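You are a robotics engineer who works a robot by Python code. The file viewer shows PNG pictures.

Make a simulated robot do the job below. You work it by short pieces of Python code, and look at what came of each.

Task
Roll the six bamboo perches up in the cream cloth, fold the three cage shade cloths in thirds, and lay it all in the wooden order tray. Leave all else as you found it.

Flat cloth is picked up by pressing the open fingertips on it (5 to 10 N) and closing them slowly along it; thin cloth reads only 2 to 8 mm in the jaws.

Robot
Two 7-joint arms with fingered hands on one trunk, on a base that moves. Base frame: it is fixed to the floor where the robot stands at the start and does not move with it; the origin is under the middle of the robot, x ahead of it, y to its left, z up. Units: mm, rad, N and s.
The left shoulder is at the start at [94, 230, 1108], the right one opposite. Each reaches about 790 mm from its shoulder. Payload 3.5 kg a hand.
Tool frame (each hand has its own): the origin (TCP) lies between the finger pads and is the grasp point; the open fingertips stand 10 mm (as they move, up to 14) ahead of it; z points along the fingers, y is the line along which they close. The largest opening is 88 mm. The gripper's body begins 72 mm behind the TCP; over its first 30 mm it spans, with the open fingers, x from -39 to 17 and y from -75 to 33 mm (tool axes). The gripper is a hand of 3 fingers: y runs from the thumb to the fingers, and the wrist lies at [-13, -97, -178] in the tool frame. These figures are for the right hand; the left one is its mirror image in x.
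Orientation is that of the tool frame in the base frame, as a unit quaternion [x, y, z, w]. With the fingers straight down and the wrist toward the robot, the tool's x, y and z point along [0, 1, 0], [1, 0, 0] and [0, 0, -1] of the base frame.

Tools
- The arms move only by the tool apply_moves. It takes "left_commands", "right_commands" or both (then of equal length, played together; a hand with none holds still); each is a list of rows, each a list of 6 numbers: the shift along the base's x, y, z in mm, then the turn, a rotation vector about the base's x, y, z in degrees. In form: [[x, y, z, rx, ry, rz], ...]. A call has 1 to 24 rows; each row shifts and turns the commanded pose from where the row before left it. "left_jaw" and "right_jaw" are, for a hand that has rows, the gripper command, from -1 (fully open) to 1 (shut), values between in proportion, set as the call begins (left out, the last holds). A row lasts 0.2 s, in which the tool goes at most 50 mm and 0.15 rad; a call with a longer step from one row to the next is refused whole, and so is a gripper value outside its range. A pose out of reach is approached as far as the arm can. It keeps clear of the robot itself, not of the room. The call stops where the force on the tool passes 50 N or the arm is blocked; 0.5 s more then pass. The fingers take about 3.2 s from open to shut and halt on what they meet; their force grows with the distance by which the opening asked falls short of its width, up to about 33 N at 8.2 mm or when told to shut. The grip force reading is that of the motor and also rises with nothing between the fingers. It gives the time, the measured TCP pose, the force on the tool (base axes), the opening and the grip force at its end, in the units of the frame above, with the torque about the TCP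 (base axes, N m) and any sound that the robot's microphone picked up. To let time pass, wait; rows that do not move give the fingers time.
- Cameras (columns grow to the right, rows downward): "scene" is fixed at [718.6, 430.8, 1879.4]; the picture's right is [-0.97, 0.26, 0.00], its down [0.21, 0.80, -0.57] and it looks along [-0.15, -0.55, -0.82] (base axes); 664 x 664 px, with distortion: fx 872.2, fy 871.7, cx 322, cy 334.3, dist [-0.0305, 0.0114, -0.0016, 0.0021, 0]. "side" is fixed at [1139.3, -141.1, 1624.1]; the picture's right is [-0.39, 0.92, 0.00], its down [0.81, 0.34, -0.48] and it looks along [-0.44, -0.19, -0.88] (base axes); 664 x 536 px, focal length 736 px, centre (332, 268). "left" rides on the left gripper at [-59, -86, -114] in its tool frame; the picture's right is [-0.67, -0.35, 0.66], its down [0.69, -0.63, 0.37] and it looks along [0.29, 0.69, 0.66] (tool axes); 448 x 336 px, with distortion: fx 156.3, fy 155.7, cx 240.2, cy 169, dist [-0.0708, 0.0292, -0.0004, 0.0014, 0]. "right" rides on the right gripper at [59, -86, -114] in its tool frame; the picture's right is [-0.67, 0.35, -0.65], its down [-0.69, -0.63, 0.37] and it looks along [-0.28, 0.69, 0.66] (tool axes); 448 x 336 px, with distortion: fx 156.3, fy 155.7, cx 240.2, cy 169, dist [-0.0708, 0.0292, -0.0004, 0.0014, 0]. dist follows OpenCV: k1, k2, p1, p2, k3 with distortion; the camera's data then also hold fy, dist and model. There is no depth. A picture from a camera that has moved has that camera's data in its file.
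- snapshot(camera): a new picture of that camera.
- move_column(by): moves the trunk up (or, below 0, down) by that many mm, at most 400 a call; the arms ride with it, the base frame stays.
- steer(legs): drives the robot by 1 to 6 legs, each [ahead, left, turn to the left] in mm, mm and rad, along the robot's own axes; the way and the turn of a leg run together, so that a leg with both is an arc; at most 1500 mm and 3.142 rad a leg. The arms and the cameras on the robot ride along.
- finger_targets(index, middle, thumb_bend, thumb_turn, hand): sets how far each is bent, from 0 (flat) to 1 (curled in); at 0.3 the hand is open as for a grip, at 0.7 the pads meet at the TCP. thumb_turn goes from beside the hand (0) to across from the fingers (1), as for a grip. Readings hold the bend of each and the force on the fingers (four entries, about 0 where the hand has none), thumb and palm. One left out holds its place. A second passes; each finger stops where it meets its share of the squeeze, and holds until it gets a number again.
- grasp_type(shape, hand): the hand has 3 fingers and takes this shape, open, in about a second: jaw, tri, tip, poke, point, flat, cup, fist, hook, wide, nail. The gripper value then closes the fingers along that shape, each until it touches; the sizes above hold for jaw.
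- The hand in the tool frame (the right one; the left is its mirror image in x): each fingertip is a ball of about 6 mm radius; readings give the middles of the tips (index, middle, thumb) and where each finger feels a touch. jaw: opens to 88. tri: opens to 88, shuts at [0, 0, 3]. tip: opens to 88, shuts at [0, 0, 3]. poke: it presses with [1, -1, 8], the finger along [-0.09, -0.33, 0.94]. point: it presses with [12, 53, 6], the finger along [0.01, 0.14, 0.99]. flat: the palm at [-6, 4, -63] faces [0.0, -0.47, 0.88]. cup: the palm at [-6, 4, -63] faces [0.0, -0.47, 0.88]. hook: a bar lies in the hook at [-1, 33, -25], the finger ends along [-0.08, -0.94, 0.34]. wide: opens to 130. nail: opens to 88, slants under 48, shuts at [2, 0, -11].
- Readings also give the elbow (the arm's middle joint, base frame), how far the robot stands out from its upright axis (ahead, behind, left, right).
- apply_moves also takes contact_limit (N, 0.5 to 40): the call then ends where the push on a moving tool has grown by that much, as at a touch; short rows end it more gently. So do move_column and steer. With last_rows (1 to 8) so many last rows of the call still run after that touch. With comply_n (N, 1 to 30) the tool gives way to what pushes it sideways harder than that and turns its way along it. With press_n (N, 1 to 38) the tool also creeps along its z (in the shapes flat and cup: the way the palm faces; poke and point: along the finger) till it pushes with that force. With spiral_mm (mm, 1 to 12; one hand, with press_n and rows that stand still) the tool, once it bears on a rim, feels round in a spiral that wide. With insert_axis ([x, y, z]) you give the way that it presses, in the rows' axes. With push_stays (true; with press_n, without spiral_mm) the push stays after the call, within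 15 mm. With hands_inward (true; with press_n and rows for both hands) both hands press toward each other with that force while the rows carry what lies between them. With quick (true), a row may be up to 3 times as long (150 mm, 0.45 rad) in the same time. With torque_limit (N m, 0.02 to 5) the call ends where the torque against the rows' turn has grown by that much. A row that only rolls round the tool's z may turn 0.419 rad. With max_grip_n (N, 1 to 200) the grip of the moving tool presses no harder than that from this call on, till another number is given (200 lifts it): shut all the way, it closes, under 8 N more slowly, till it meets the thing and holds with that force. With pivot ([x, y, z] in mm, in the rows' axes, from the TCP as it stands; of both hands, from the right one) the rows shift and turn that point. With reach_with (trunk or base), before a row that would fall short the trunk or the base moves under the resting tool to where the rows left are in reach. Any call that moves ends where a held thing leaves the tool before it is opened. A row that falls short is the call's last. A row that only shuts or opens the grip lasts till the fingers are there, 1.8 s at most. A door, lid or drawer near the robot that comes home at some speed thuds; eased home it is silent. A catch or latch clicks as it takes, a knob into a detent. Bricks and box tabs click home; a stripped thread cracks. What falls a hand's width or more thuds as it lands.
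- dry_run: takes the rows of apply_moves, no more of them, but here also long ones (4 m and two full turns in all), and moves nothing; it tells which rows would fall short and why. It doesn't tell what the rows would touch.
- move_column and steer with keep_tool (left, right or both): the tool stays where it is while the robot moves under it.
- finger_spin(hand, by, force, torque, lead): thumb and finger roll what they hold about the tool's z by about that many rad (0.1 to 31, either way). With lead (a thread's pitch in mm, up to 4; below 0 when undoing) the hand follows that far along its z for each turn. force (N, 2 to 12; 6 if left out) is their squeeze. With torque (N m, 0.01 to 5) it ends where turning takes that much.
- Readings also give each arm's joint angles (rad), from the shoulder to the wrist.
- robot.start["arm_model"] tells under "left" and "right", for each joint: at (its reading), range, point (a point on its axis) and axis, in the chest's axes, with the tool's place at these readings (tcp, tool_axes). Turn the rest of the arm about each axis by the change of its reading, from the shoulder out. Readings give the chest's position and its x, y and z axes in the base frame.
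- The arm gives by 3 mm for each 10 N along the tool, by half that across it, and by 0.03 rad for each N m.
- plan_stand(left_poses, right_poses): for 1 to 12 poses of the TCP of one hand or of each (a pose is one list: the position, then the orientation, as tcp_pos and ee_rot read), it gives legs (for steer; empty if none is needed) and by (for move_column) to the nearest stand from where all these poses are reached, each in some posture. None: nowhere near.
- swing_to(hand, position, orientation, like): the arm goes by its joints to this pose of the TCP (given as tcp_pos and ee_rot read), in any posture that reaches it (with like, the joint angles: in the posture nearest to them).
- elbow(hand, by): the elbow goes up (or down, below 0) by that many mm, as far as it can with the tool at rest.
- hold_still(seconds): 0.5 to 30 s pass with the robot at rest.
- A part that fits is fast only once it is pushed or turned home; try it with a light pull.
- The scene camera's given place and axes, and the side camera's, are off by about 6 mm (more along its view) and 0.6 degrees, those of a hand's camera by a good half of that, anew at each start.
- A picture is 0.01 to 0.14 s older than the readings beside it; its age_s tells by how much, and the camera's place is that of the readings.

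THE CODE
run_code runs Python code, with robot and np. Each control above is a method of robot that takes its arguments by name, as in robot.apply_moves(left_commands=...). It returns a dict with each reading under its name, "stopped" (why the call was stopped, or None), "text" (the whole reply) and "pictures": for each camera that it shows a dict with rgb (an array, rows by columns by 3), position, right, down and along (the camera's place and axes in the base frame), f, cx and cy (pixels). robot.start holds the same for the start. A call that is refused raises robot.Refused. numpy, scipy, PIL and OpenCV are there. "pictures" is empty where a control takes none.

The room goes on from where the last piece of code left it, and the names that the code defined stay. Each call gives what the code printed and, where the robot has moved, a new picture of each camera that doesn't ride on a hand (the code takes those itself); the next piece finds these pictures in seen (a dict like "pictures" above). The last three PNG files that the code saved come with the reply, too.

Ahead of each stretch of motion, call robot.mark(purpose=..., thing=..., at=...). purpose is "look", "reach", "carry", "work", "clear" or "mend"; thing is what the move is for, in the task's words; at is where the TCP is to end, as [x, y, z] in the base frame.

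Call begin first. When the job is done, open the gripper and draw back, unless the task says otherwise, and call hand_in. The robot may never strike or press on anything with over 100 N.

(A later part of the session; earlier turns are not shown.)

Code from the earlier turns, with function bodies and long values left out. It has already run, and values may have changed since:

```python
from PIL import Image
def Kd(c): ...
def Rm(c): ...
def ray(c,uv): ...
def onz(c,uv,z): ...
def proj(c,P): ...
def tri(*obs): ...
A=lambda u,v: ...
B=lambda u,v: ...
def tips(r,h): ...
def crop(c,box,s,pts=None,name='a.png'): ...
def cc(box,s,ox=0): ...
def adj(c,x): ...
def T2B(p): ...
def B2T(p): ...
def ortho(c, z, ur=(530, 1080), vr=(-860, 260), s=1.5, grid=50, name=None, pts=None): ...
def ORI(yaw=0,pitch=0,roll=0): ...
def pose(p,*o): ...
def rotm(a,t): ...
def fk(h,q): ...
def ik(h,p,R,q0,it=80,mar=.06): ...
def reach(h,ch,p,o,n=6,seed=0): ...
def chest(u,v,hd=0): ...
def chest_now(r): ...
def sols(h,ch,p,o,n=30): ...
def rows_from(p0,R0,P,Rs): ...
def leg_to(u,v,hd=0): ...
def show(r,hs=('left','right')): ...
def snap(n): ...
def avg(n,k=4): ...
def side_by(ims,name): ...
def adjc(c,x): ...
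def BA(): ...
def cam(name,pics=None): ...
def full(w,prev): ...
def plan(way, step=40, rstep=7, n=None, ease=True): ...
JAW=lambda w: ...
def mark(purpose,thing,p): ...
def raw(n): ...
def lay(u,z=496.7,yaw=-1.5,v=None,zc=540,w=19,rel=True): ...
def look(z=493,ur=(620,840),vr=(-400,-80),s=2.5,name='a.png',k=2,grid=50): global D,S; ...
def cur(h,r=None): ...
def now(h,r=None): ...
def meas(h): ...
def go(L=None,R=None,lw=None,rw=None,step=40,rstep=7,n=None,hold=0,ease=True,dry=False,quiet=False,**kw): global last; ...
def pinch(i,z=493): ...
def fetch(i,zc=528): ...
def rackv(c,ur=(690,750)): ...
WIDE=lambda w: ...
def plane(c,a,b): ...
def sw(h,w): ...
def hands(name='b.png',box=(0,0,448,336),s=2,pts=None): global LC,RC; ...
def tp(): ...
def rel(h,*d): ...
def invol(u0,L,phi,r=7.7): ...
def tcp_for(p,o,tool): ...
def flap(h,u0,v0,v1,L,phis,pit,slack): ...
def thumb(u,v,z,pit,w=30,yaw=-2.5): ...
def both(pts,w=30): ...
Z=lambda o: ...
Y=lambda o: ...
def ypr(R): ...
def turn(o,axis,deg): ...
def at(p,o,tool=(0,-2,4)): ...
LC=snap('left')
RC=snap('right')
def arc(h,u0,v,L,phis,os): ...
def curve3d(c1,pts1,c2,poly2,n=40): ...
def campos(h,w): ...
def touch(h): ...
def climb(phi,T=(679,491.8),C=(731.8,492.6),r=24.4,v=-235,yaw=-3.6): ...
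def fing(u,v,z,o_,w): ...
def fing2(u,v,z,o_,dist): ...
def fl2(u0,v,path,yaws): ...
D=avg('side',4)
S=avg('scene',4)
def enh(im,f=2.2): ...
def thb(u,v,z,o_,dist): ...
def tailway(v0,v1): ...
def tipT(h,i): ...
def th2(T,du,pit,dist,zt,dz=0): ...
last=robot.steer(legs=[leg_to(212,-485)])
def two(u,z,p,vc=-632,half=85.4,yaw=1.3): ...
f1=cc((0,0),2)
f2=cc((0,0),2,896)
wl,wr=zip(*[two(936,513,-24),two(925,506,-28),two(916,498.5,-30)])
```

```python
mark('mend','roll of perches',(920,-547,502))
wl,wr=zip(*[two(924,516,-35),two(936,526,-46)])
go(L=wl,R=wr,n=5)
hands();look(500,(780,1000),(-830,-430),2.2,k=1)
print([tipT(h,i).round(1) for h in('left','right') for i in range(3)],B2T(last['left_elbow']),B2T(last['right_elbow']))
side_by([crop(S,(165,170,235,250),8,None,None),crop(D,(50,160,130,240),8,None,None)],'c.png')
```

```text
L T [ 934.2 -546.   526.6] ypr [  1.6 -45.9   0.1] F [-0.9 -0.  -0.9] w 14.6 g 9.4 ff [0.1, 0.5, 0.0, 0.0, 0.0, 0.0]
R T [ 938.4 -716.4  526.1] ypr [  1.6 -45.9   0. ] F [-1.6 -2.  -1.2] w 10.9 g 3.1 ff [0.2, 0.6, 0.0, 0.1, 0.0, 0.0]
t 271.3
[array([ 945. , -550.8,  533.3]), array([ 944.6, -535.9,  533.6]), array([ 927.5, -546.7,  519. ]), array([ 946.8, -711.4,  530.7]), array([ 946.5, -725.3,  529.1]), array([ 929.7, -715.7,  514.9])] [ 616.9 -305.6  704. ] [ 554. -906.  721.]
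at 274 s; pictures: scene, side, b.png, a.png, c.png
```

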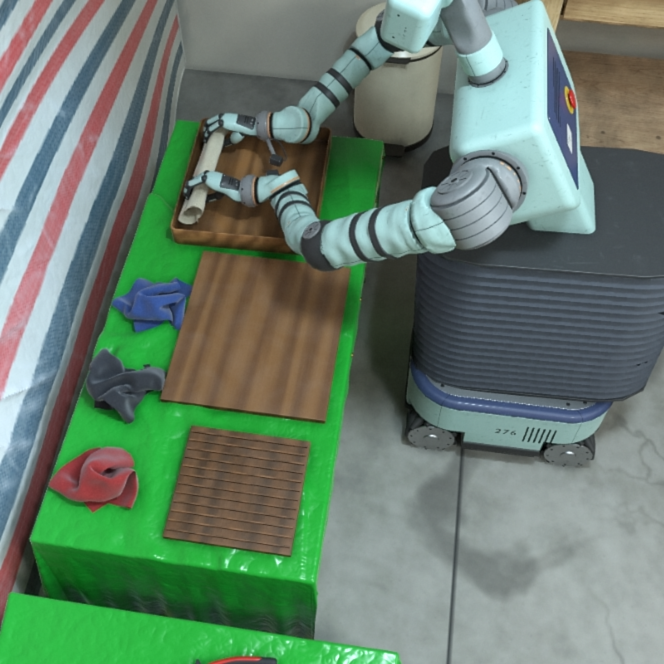

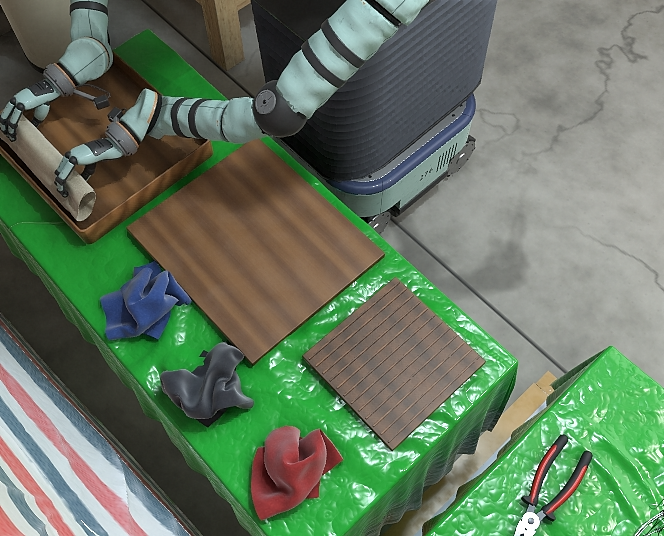

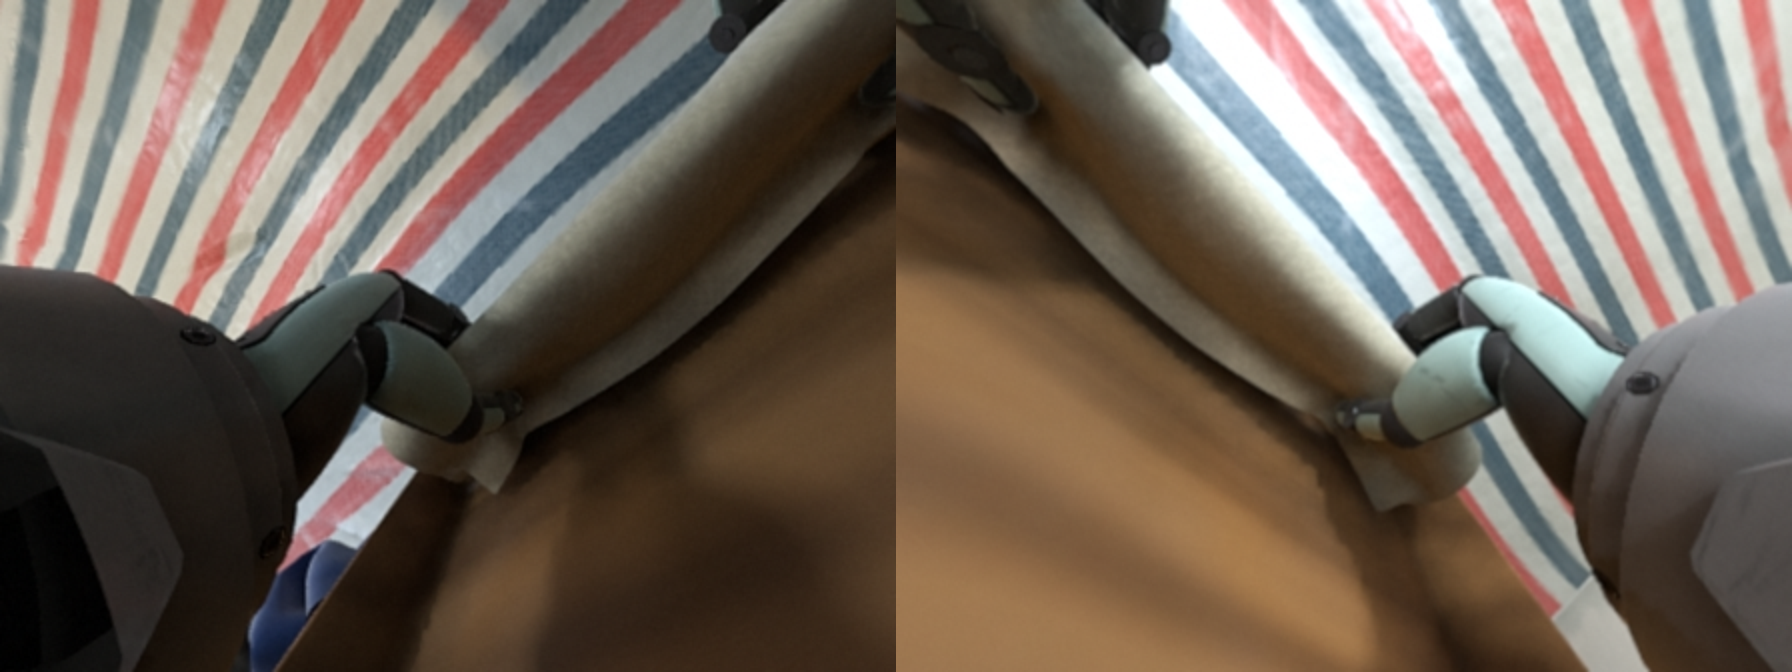

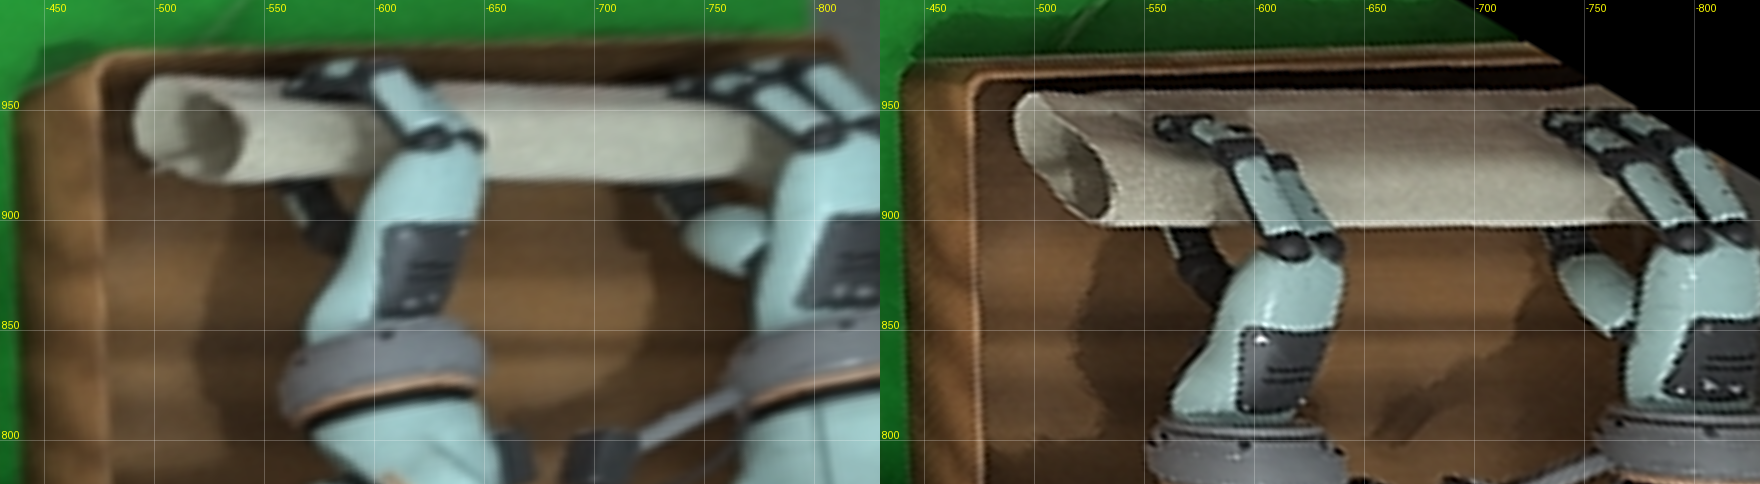

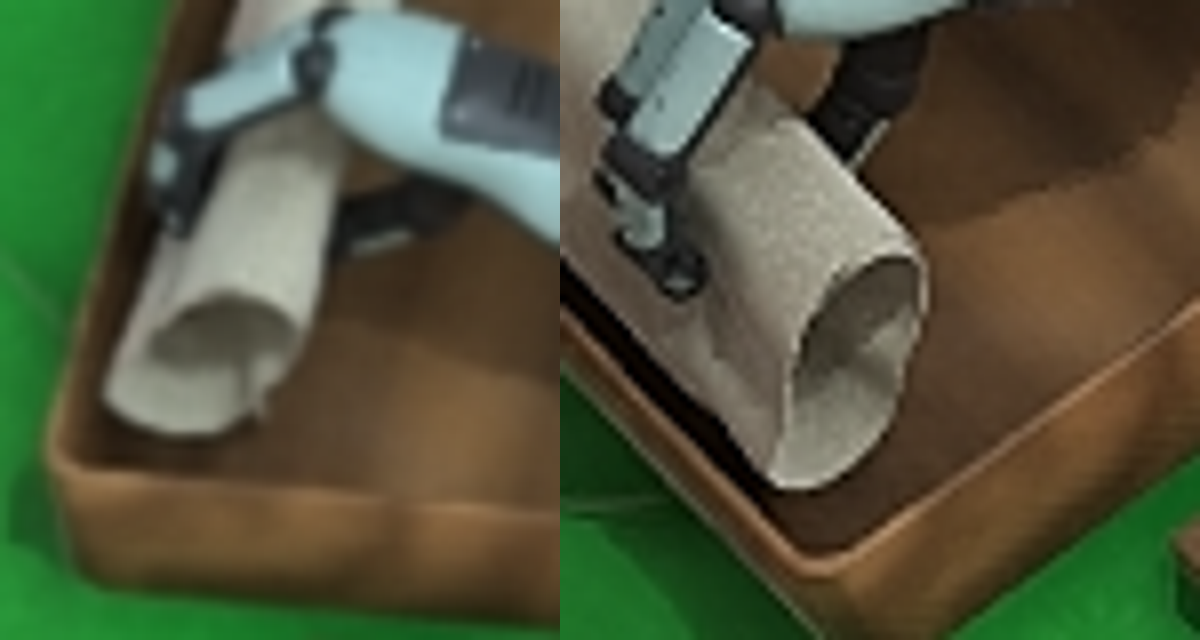

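```python
wl,wr=zip(*[two(935.5,516,-47),two(926,510.5,-47),two(914,503,-45)])
go(L=wl,R=wr,n=8,lw=3,rw=3,max_grip_n=8,contact_limit=8)
hands();look(485,(780,1000),(-830,-430),2.2,k=1)
print([tipT(h,i).round(1) for h in('left','right') for i in range(3)])
side_by([crop(S,(165,170,235,250),8,None,None),crop(D,(50,160,130,240),8,None,None)],'c.png')
```

```text
L T [ 912.6 -546.7  503.4] ypr [  1.5 -45.1  -0. ] F [ 0.2 -0.5  1.3] w 14.6 g 8.4 ff [0.1, 0.6, 0.0, 0.0, 0.0, 0.1]
R T [ 916.8 -716.8  503.2] ypr [  1.5 -45.2  -0.1] F [3.1 2.7 1.3] w 10.4 g 8.3 ff [0.3, 1.0, 0.0, 0.0, 0.1, 0.1]
t 281.2
[array([ 923.4, -550.5,  508.9]), array([ 923.1, -536.6,  510.2]), array([ 906.2, -546.4,  493.8]), array([ 925.2, -711.8,  507.7]), array([ 924.8, -725.7,  506.1]), array([ 908.2, -717. ,  492.1])]
at 281 s; pictures: scene, side, b.png, a.png, c.png
```

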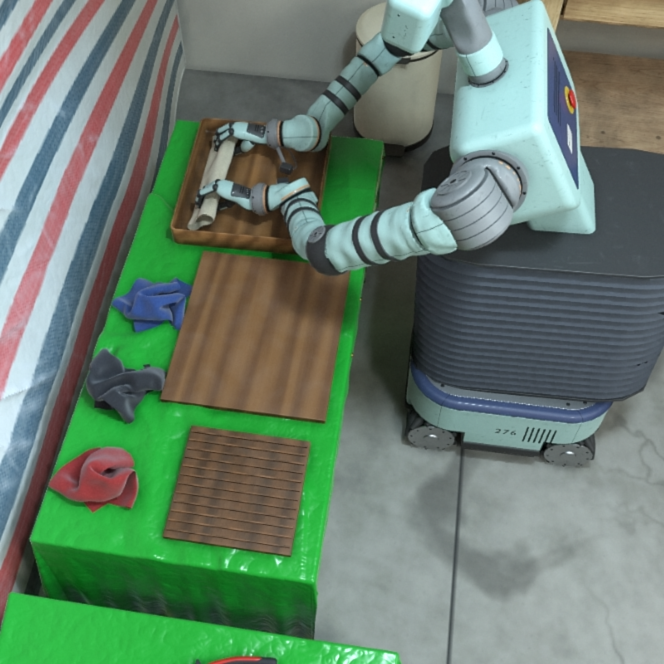

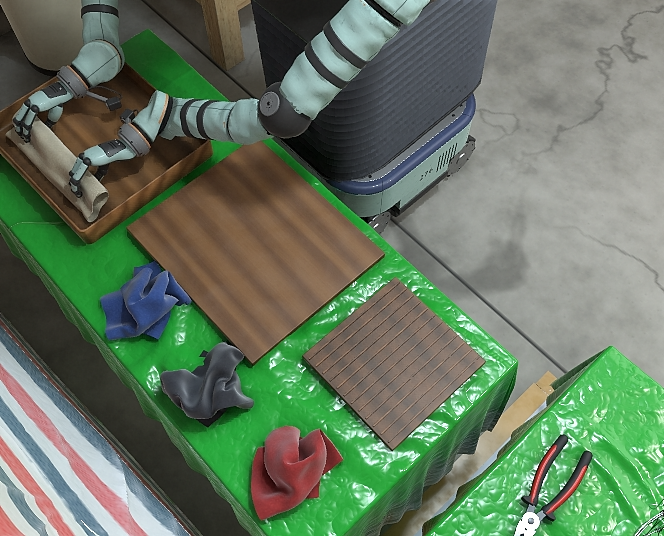

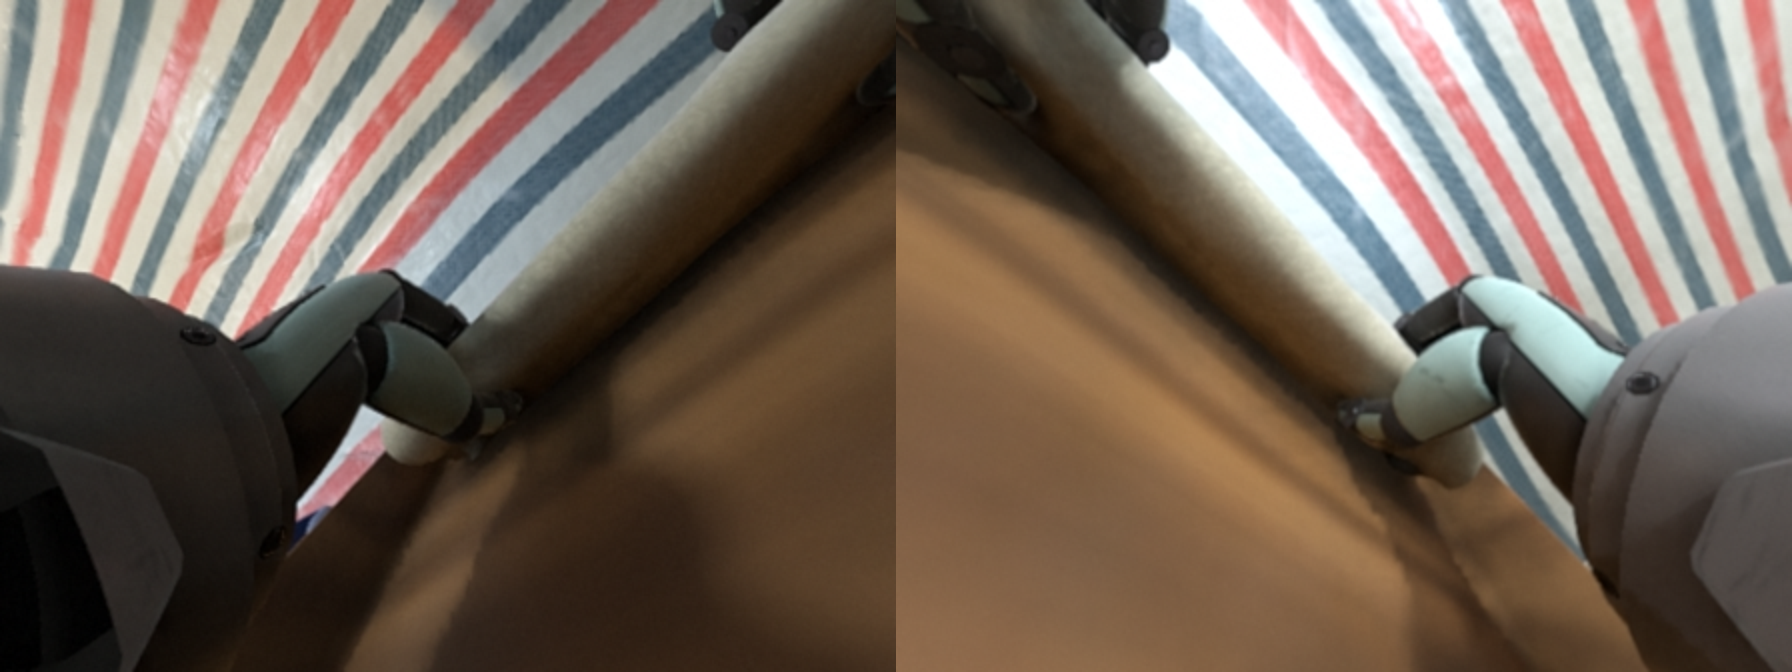

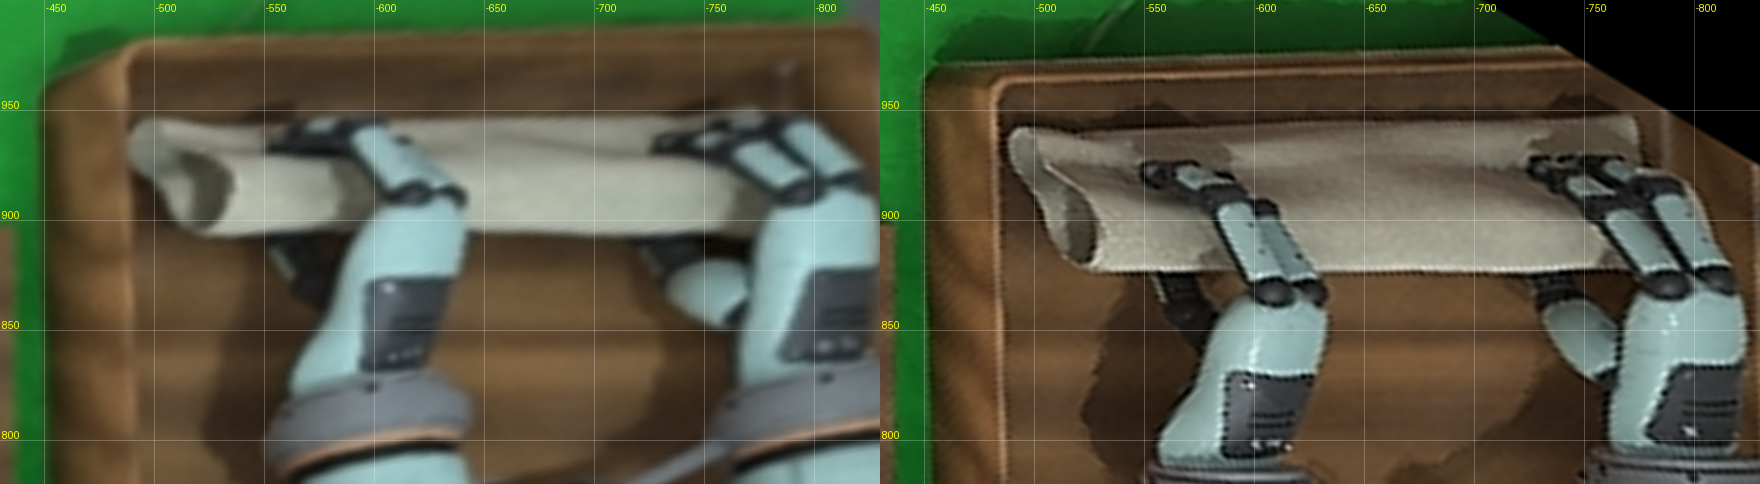

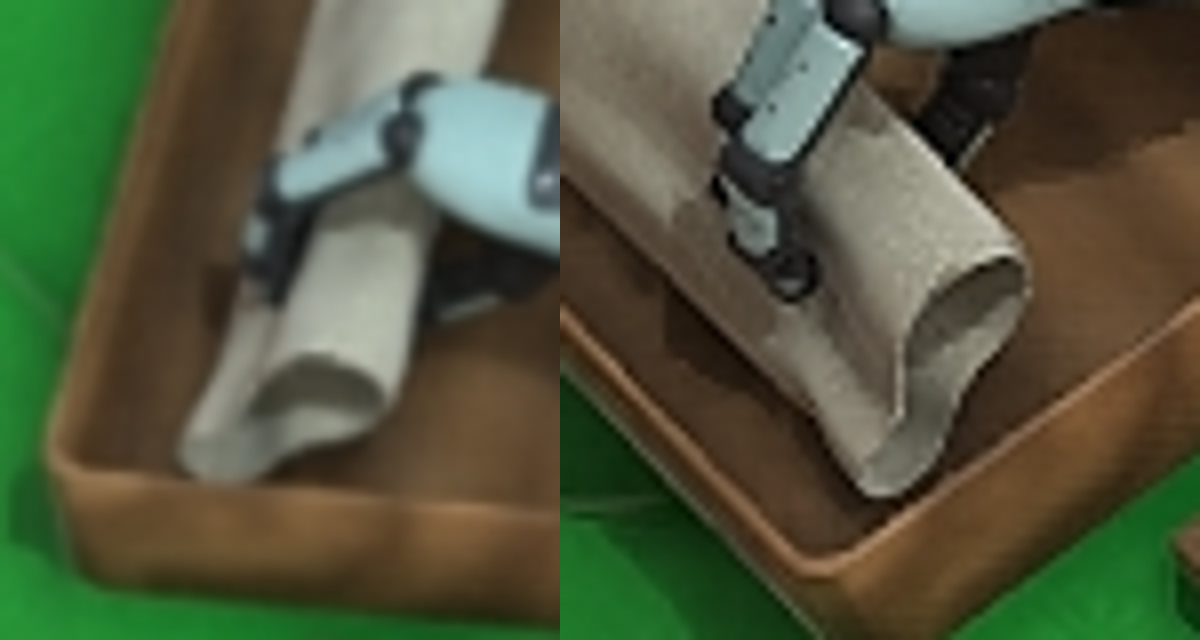

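```python
mark('carry','roll of perches',(917,-547,496))
wl,wr=zip(*[two(917.5,499,-28),two(919,496,-13)])
go(L=wl,R=wr,n=6,contact_limit=8)
mark('clear','roll of perches',(900,-547,560))
wl,wr=zip(*[two(917,499.5,-13),two(916,502,-12)])
go(L=wl,R=wr,n=9,lw=62,rw=62,max_grip_n=9,ease=False)
wl,wr=zip(*[two(912,535,-12),two(895,575,-12,-620)])
go(L=wl,R=wr,n=5)
hands();look(495,(660,1000),(-830,-430),2.2,k=2)
side_by([crop(S,(160,110,270,250),6,None,None),crop(D,(0,100,140,240),6,None,None)],'c.png')
```

```text
STOPPED: stopped in row 6 (right hand): the force on the tool changed by as much as was asked; the commanded pose now lies on the row's line, as far along as the tool got
L T [ 917.7 -546.1  500.6] ypr [  1.6 -20.3   0.2] F [-1.5 -1.4  0. ] w 15.1 g 8.0 ff [0.5, 0.7, 0.0, 0.0, 0.1, 0.0]
R T [ 922.1 -716.8  501.3] ypr [  1.6 -20.6   0. ] F [-0.8 -2.1  3.5] w 11.2 g 7.9 ff [0.3, 0.7, 0.0, 0.1, 0.1, 0.0]
t 283.0
L T [ 914.1 -546.7  501.9] ypr [  1.5 -12.3  -0.1] F [ 0.7 -0.4 -1. ] w 62.7 g 0.1 ff [0.0, 0.1, 0.0, 0.0, 0.0, 0.0]
R T [ 917.3 -717.3  501.5] ypr [  1.7 -12.   -0.1] F [-1.8 -1.6 -0.3] w 60.8 g 0.1 ff [0.0, 0.1, 0.0, 0.0, 0.1, 0.1]
t 285.9
L T [ 892.8 -534.7  574.6] ypr [  1.5 -12.3  -0.1] F [ 1.2 -0.1 -1. ] w 61.9 g 0.1 ff [0.0, 0.0, 0.0, 0.1, 0.1, 0.0]
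R T [ 896.8 -705.2  574.6] ypr [  1.7 -12.1  -0.1] F [-2.7 -2.  -1.6] w 61.0 g 0.2 ff [0.1, 0.0, 0.0, 0.1, 0.0, 0.0]
t 287.5
at 288 s; pictures: scene, side, b.png, a.png, c.png
```

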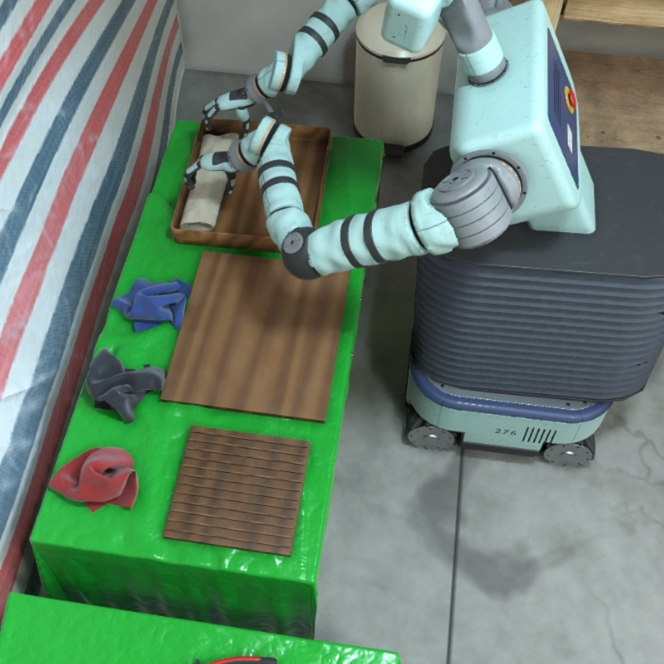

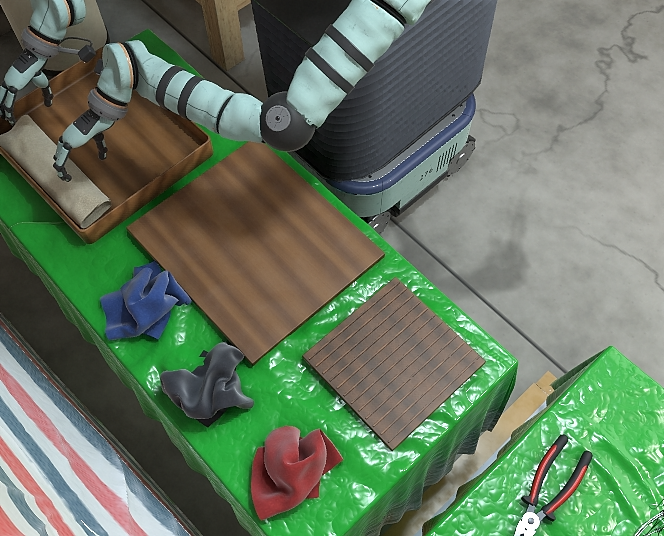

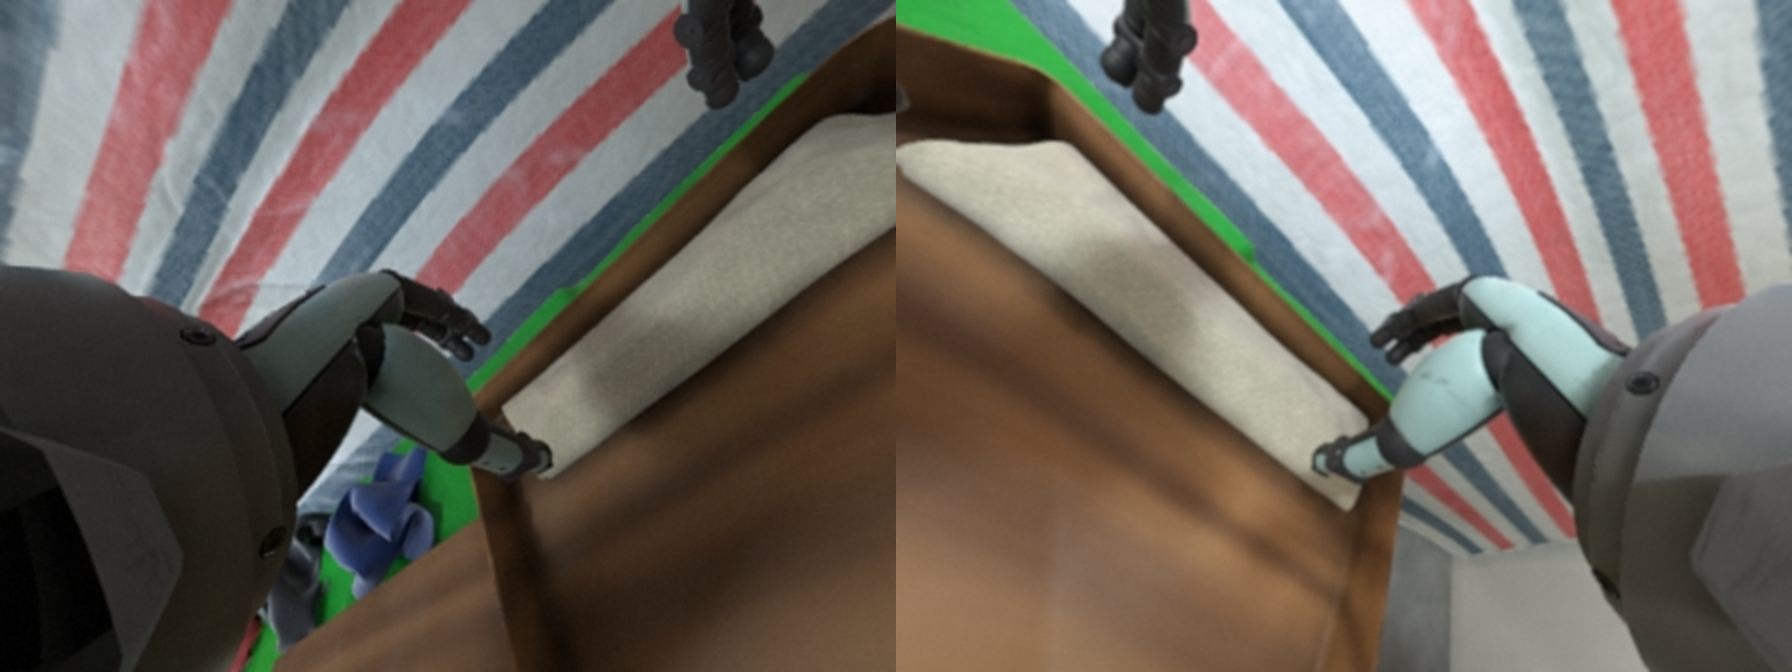

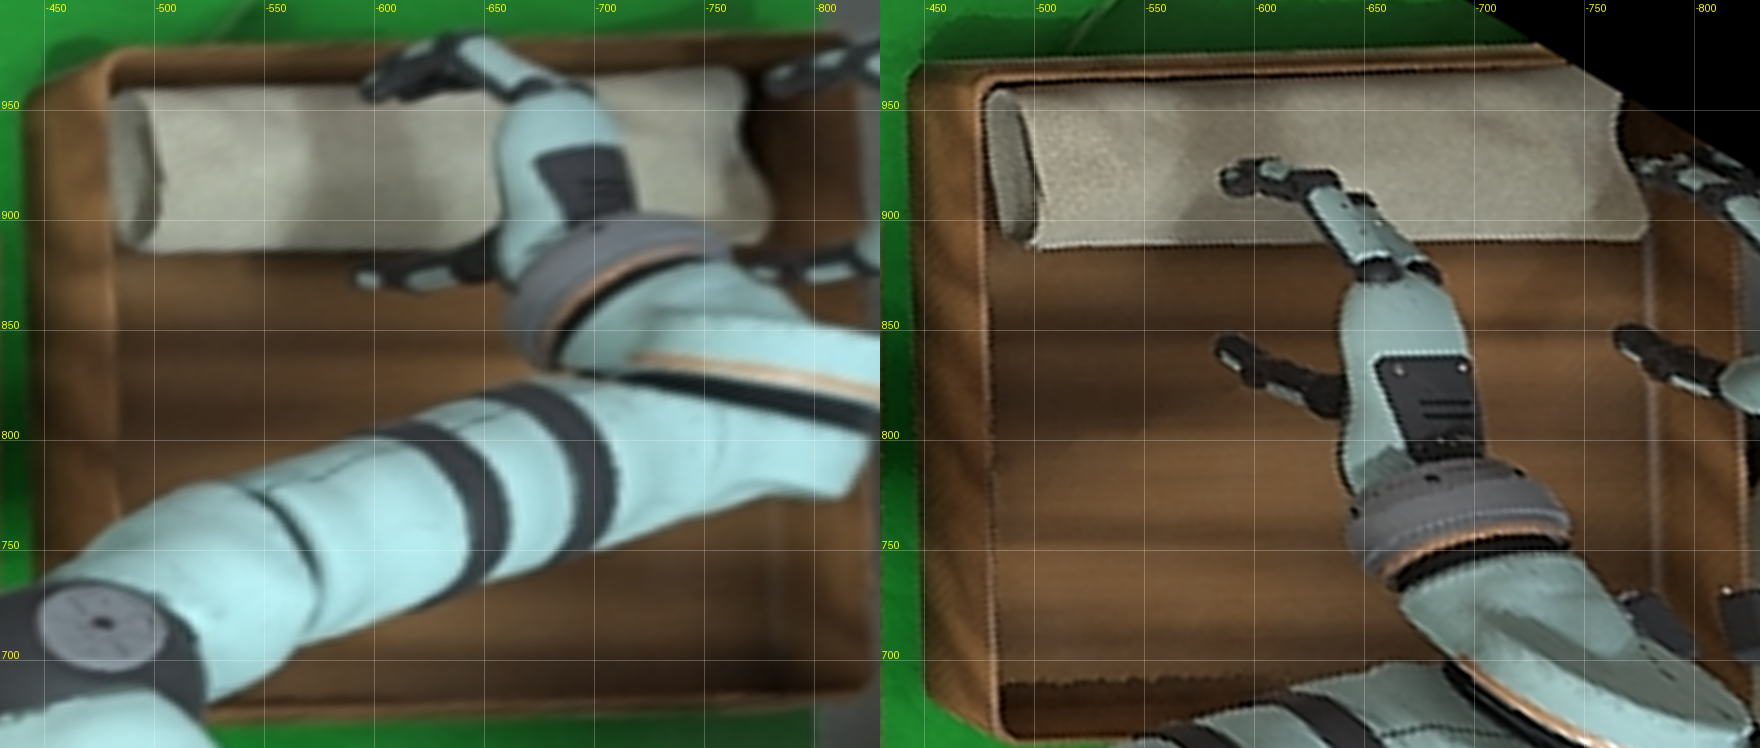

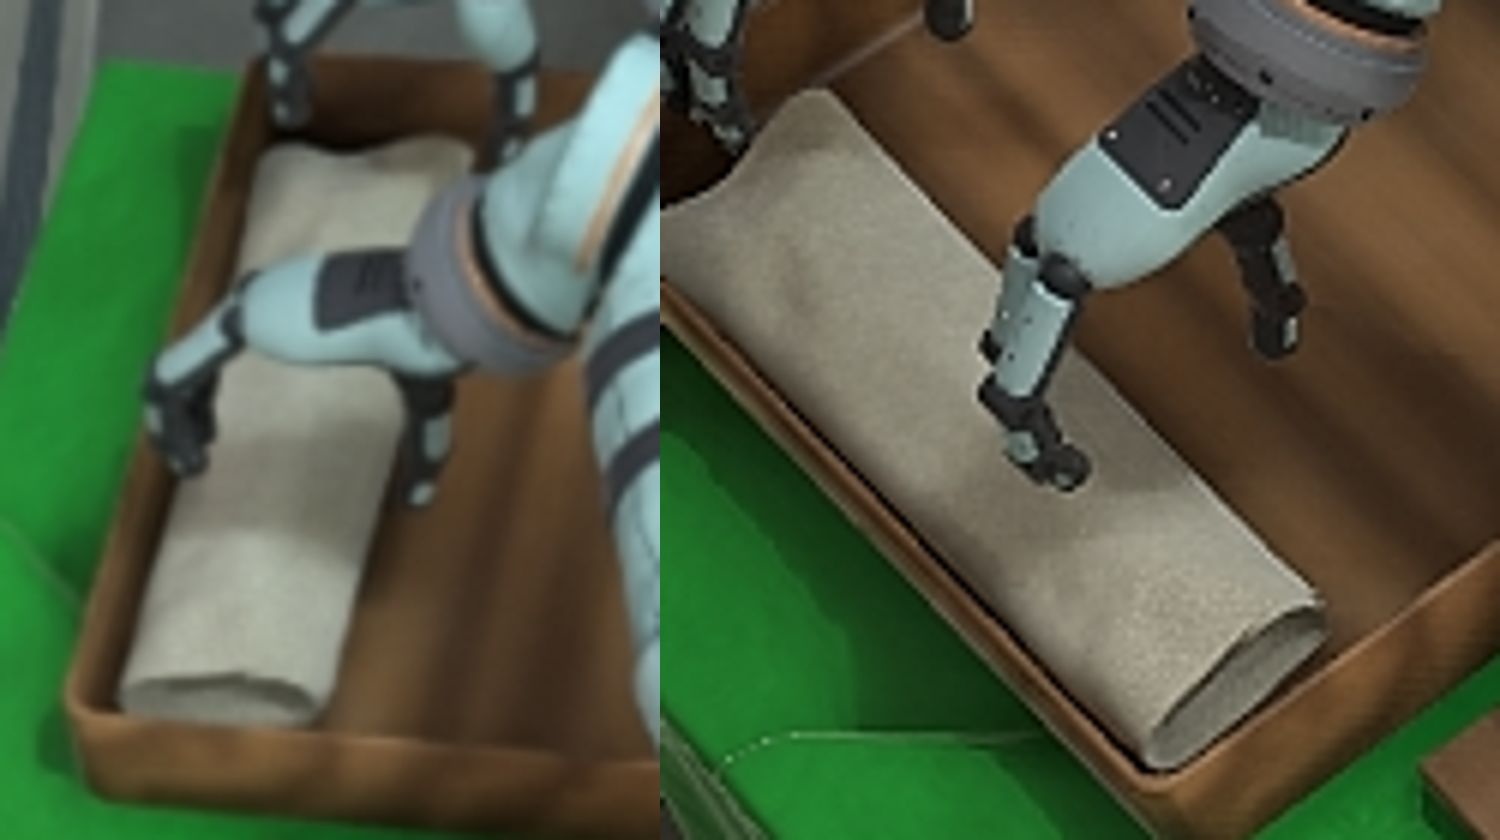

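```python
D=avg('side',8);S=avg('scene',8)
def gam(im,g_=0.6): return Image.fromarray((255*(np.array(im)/255.)**g_).astype('u1'))
side_by([gam(crop(D,(90,250,200,350),8,None,None),.8),gam(crop(S,(105,255,205,345),9,None,None),.8)],'a.png')
side_by([gam(crop(D,(150,330,265,430),8,None,None),.55),gam(crop(S,(75,338,175,432),8.5,None,None),.55)],'b.png')
side_by([gam(crop(D,(240,415,355,530),7.5,None,None),.9),gam(crop(S,(40,435,150,522),9,None,None),.9)],'c.png')
```

```text
at 288 s; pictures: a.png, b.png, c.png
```

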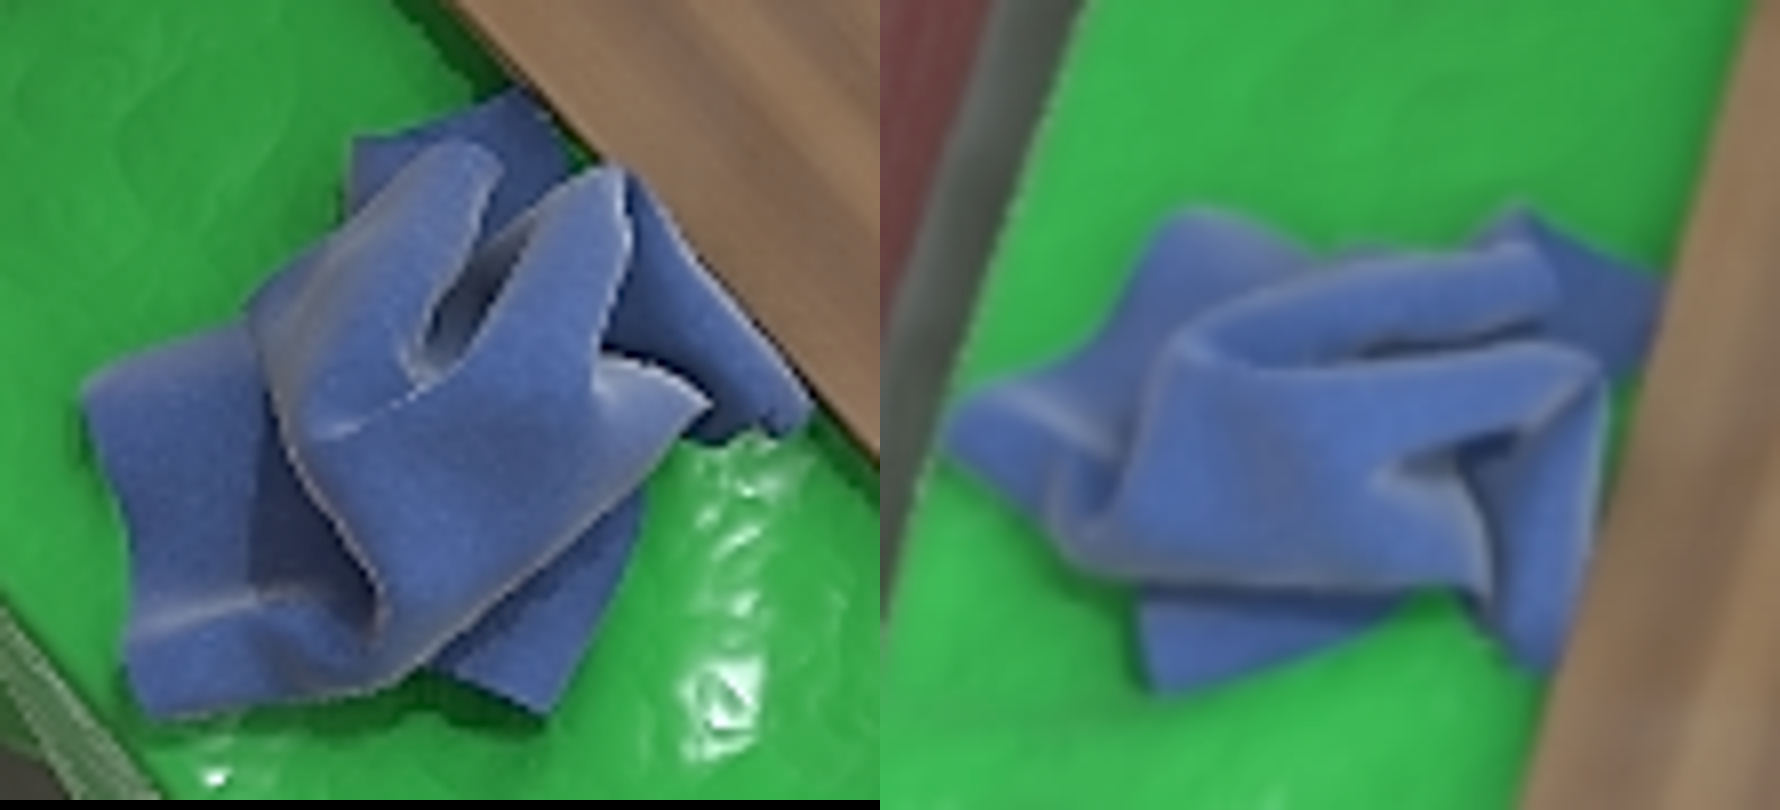

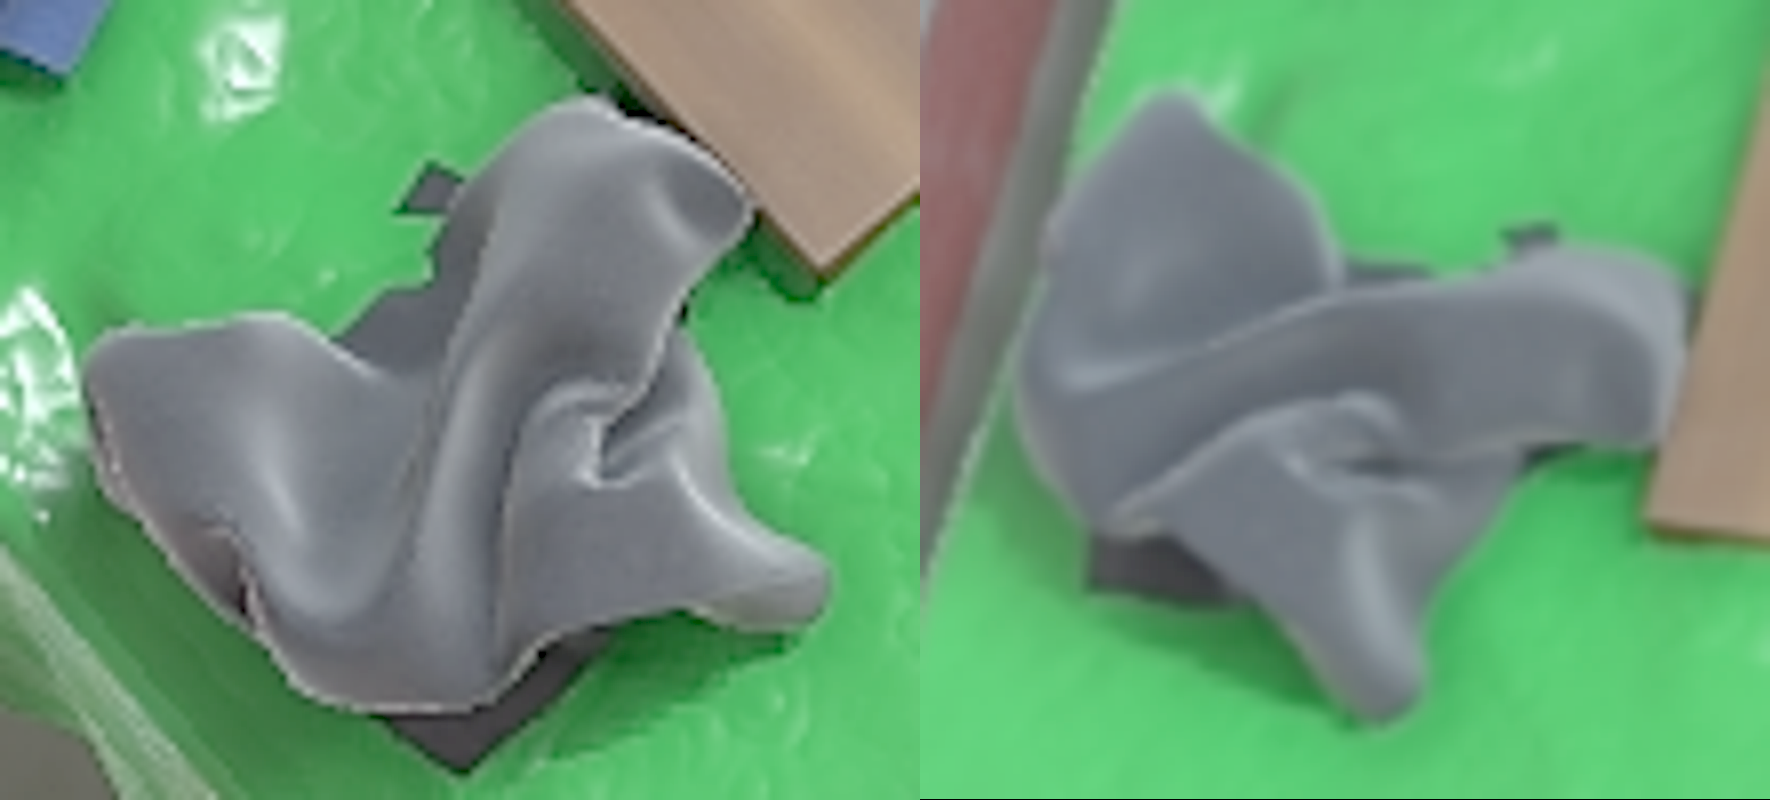

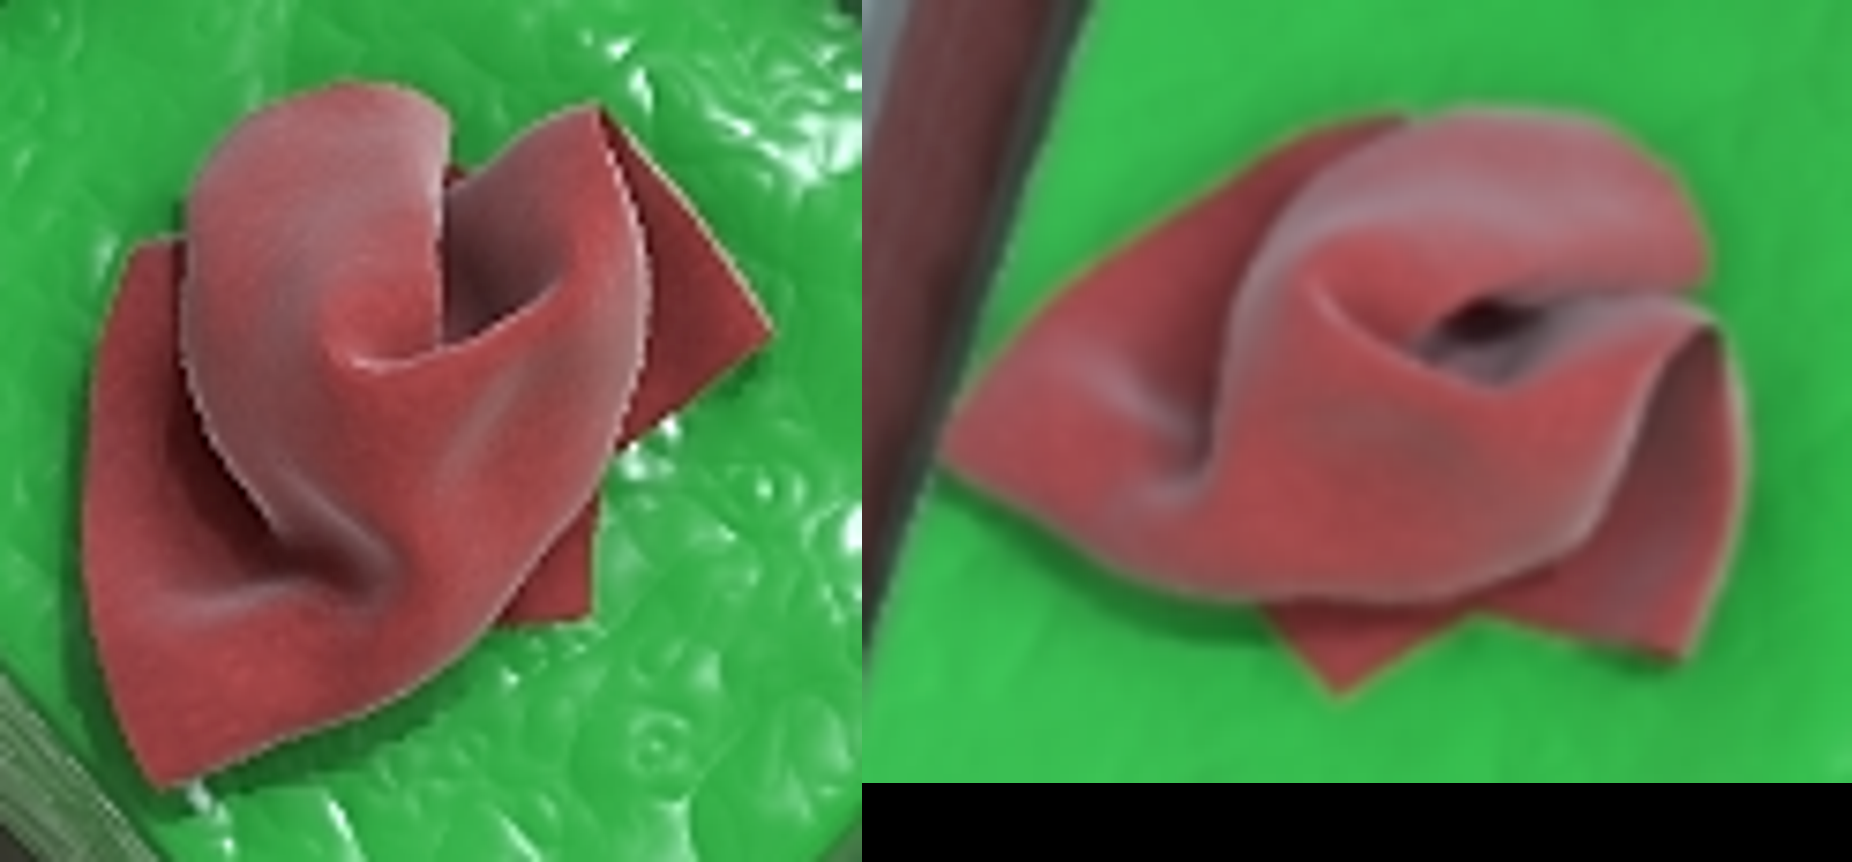

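```python
def T3(pd,ps,fd,fs):
    p,e=tri((D,fd(*pd)),(S,fs(*ps)));return B2T(p).round(1),round(e[0],1)
fd=cc((90,250),8);fs=cc((105,255),9,880)
for n_,pd,ps in[('C1',(545,715),(1155,693)),('C2',(351,136),(1522,202)),('C3',(810,405),(1545,672)),('far',(150,718),(942,425)),('farR',(80,392),(1190,207)),('apex',(618,170),(1600,362)),('lobe',(480,150),(1540,250)),('notch',(315,440),(1180,345)),('tipL',(712,403),(1490,590))]:print('blue',n_,T3(pd,ps,fd,fs))
fd=cc((150,330),8);fs=cc((75,338),8.5,920)
for n_,pd,ps in[('G1',(465,775),(1085,590)),('G2',(432,160),(1555,226)),('horn',(828,590),(1385,722)),('farR',(85,360),(1172,92)),('near',(750,210),(1655,438)),('dimple',(600,485),(1290,465))]:print('grey',n_,T3(pd,ps,fd,fs))
fd=cc((240,415),7.5);fs=cc((40,435),9,862)
for n_,pd,ps in[('A',(160,792),(938,452)),('B',(775,330),(1685,660)),('C',(592,620),(1338,700)),('D',(130,247),(1405,118)),('apex',(600,106),(1715,322))]:print('red',n_,T3(pd,ps,fd,fs))
```

```text
blue C1 (array([ 986.3, -222.6,  477.2]), 0.1)
blue C2 (array([ 936.1, -359.1,  486.4]), 0.1)
blue C3 (array([ 901.9, -238.9,  481.5]), 1.3)
blue far (array([1047.7, -274.6,  489.9]), 2.4)
blue farR (array([1014.7, -354.9,  474.6]), 0.7)
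blue apex (array([ 901.6, -300.9,  508.3]), 1.0)
blue lobe (array([ 920.7, -324.3,  512.6]), 2.5)
blue notch (array([ 988.9, -283.6,  522.2]), 0.0)
blue tipL (array([ 917.4, -252.7,  487.2]), 0.4)
grey G1 (array([1017.7,  -47. ,  476.9]), 0.0)
grey G2 (array([ 940.9, -156.2,  472.9]), 0.5)
grey horn (array([941.7, -23.6, 482.9]), 1.6)
grey farR (array([1023.1, -155.6,  508.7]), 0.7)
grey near (array([901.1, -97.7, 486. ]), 0.1)
grey dimple (array([965.8, -59.6, 522.5]), 0.1)
red A (array([1048.5,  121.7,  488.8]), 0.6)
red B (array([895.6, 137.8, 480.9]), 0.6)
red C (array([961.7, 153.6, 474. ]), 0.1)
red D (array([982.3,  33. , 478.5]), 0.4)
red apex (array([897.1,  85.8, 519.4]), 0.4)
at 288 s; pictures: none, as the robot has not moved
```

```python
am=robot.start['arm_model']['right']
print(am.keys() if hasattr(am,'keys') else am)
try:
    for j in am['joints']: print(j)
except Exception as e: print(am)
fd=cc((90,250),8);fs=cc((105,255),9,880)
print(curve3d(D,[fd(*p) for p in[(400,126),(450,112),(505,92)]],S,[fs(*p) for p in[(1522,202),(1580,238),(1665,275)]]).round(1))
print(curve3d(D,[fd(*p) for p in[(351,170),(346,205)]],S,[fs(*p) for p in[(1522,202),(1470,245)]]).round(1))
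print(B2T(last['chest position']))
```

```text
dict_keys(['at', 'range', 'point', 'axis', 'slides', 'tcp', 'tool_axes'])
{'at': [-0.48974, 0.87825, -0.19408, 2.46772, 0.39113, -1.11387, 1.07966], 'range': [[-1.15192, 2.96706], [-0.40143, 2.56563], [-2.56563, 2.56563], [0.03491, 2.51327], [-2.86234, 2.86234], [-2.86234, 2.86234], [-3.00197, 3.00197]], 'point': [[37.2, -171.8, 1.0], [27.9, -238.5, 3.3], [-7.6, -305.4, -45.9], [-66.8, -461.9, -177.4], [19.3, -423.1, -194.1], [178.1, -311.9, -181.2], [220.1, -311.9, -216.7]], 'axis': [[-0.0009, -0.955, 0.2966], [-0.8834, 0.1397, 0.4472], [-0.3929, -0.741, -0.5446], [0.4209, -0.6714, 0.6099], [0.8172, 0.5725, 0.0664], [0.8757, -0.4065, 0.2607], [0.7634, -0.0001, -0.6459]], 'slides': [False, False, False, False, False, False, False], 'tcp': [311.9, -299.3, -333.2], 'tool_axes': [[-0.0016, 1.0, -0.0021], [0.9753, 0.0021, 0.221], [0.221, -0.0017, -0.9753]]}
[[ 925.9 -356.9  481.     0. ]
 [ 913.2 -361.4  465.5    0. ]
 [ 902.8 -351.   476.     0.1]]
[[ 941.  -352.5  485.5    0. ]
 [ 946.4 -348.5  481.5    0.3]]
[ 331.8 -487.3  906.5]
at 288 s; pictures: none, as the robot has not moved
```

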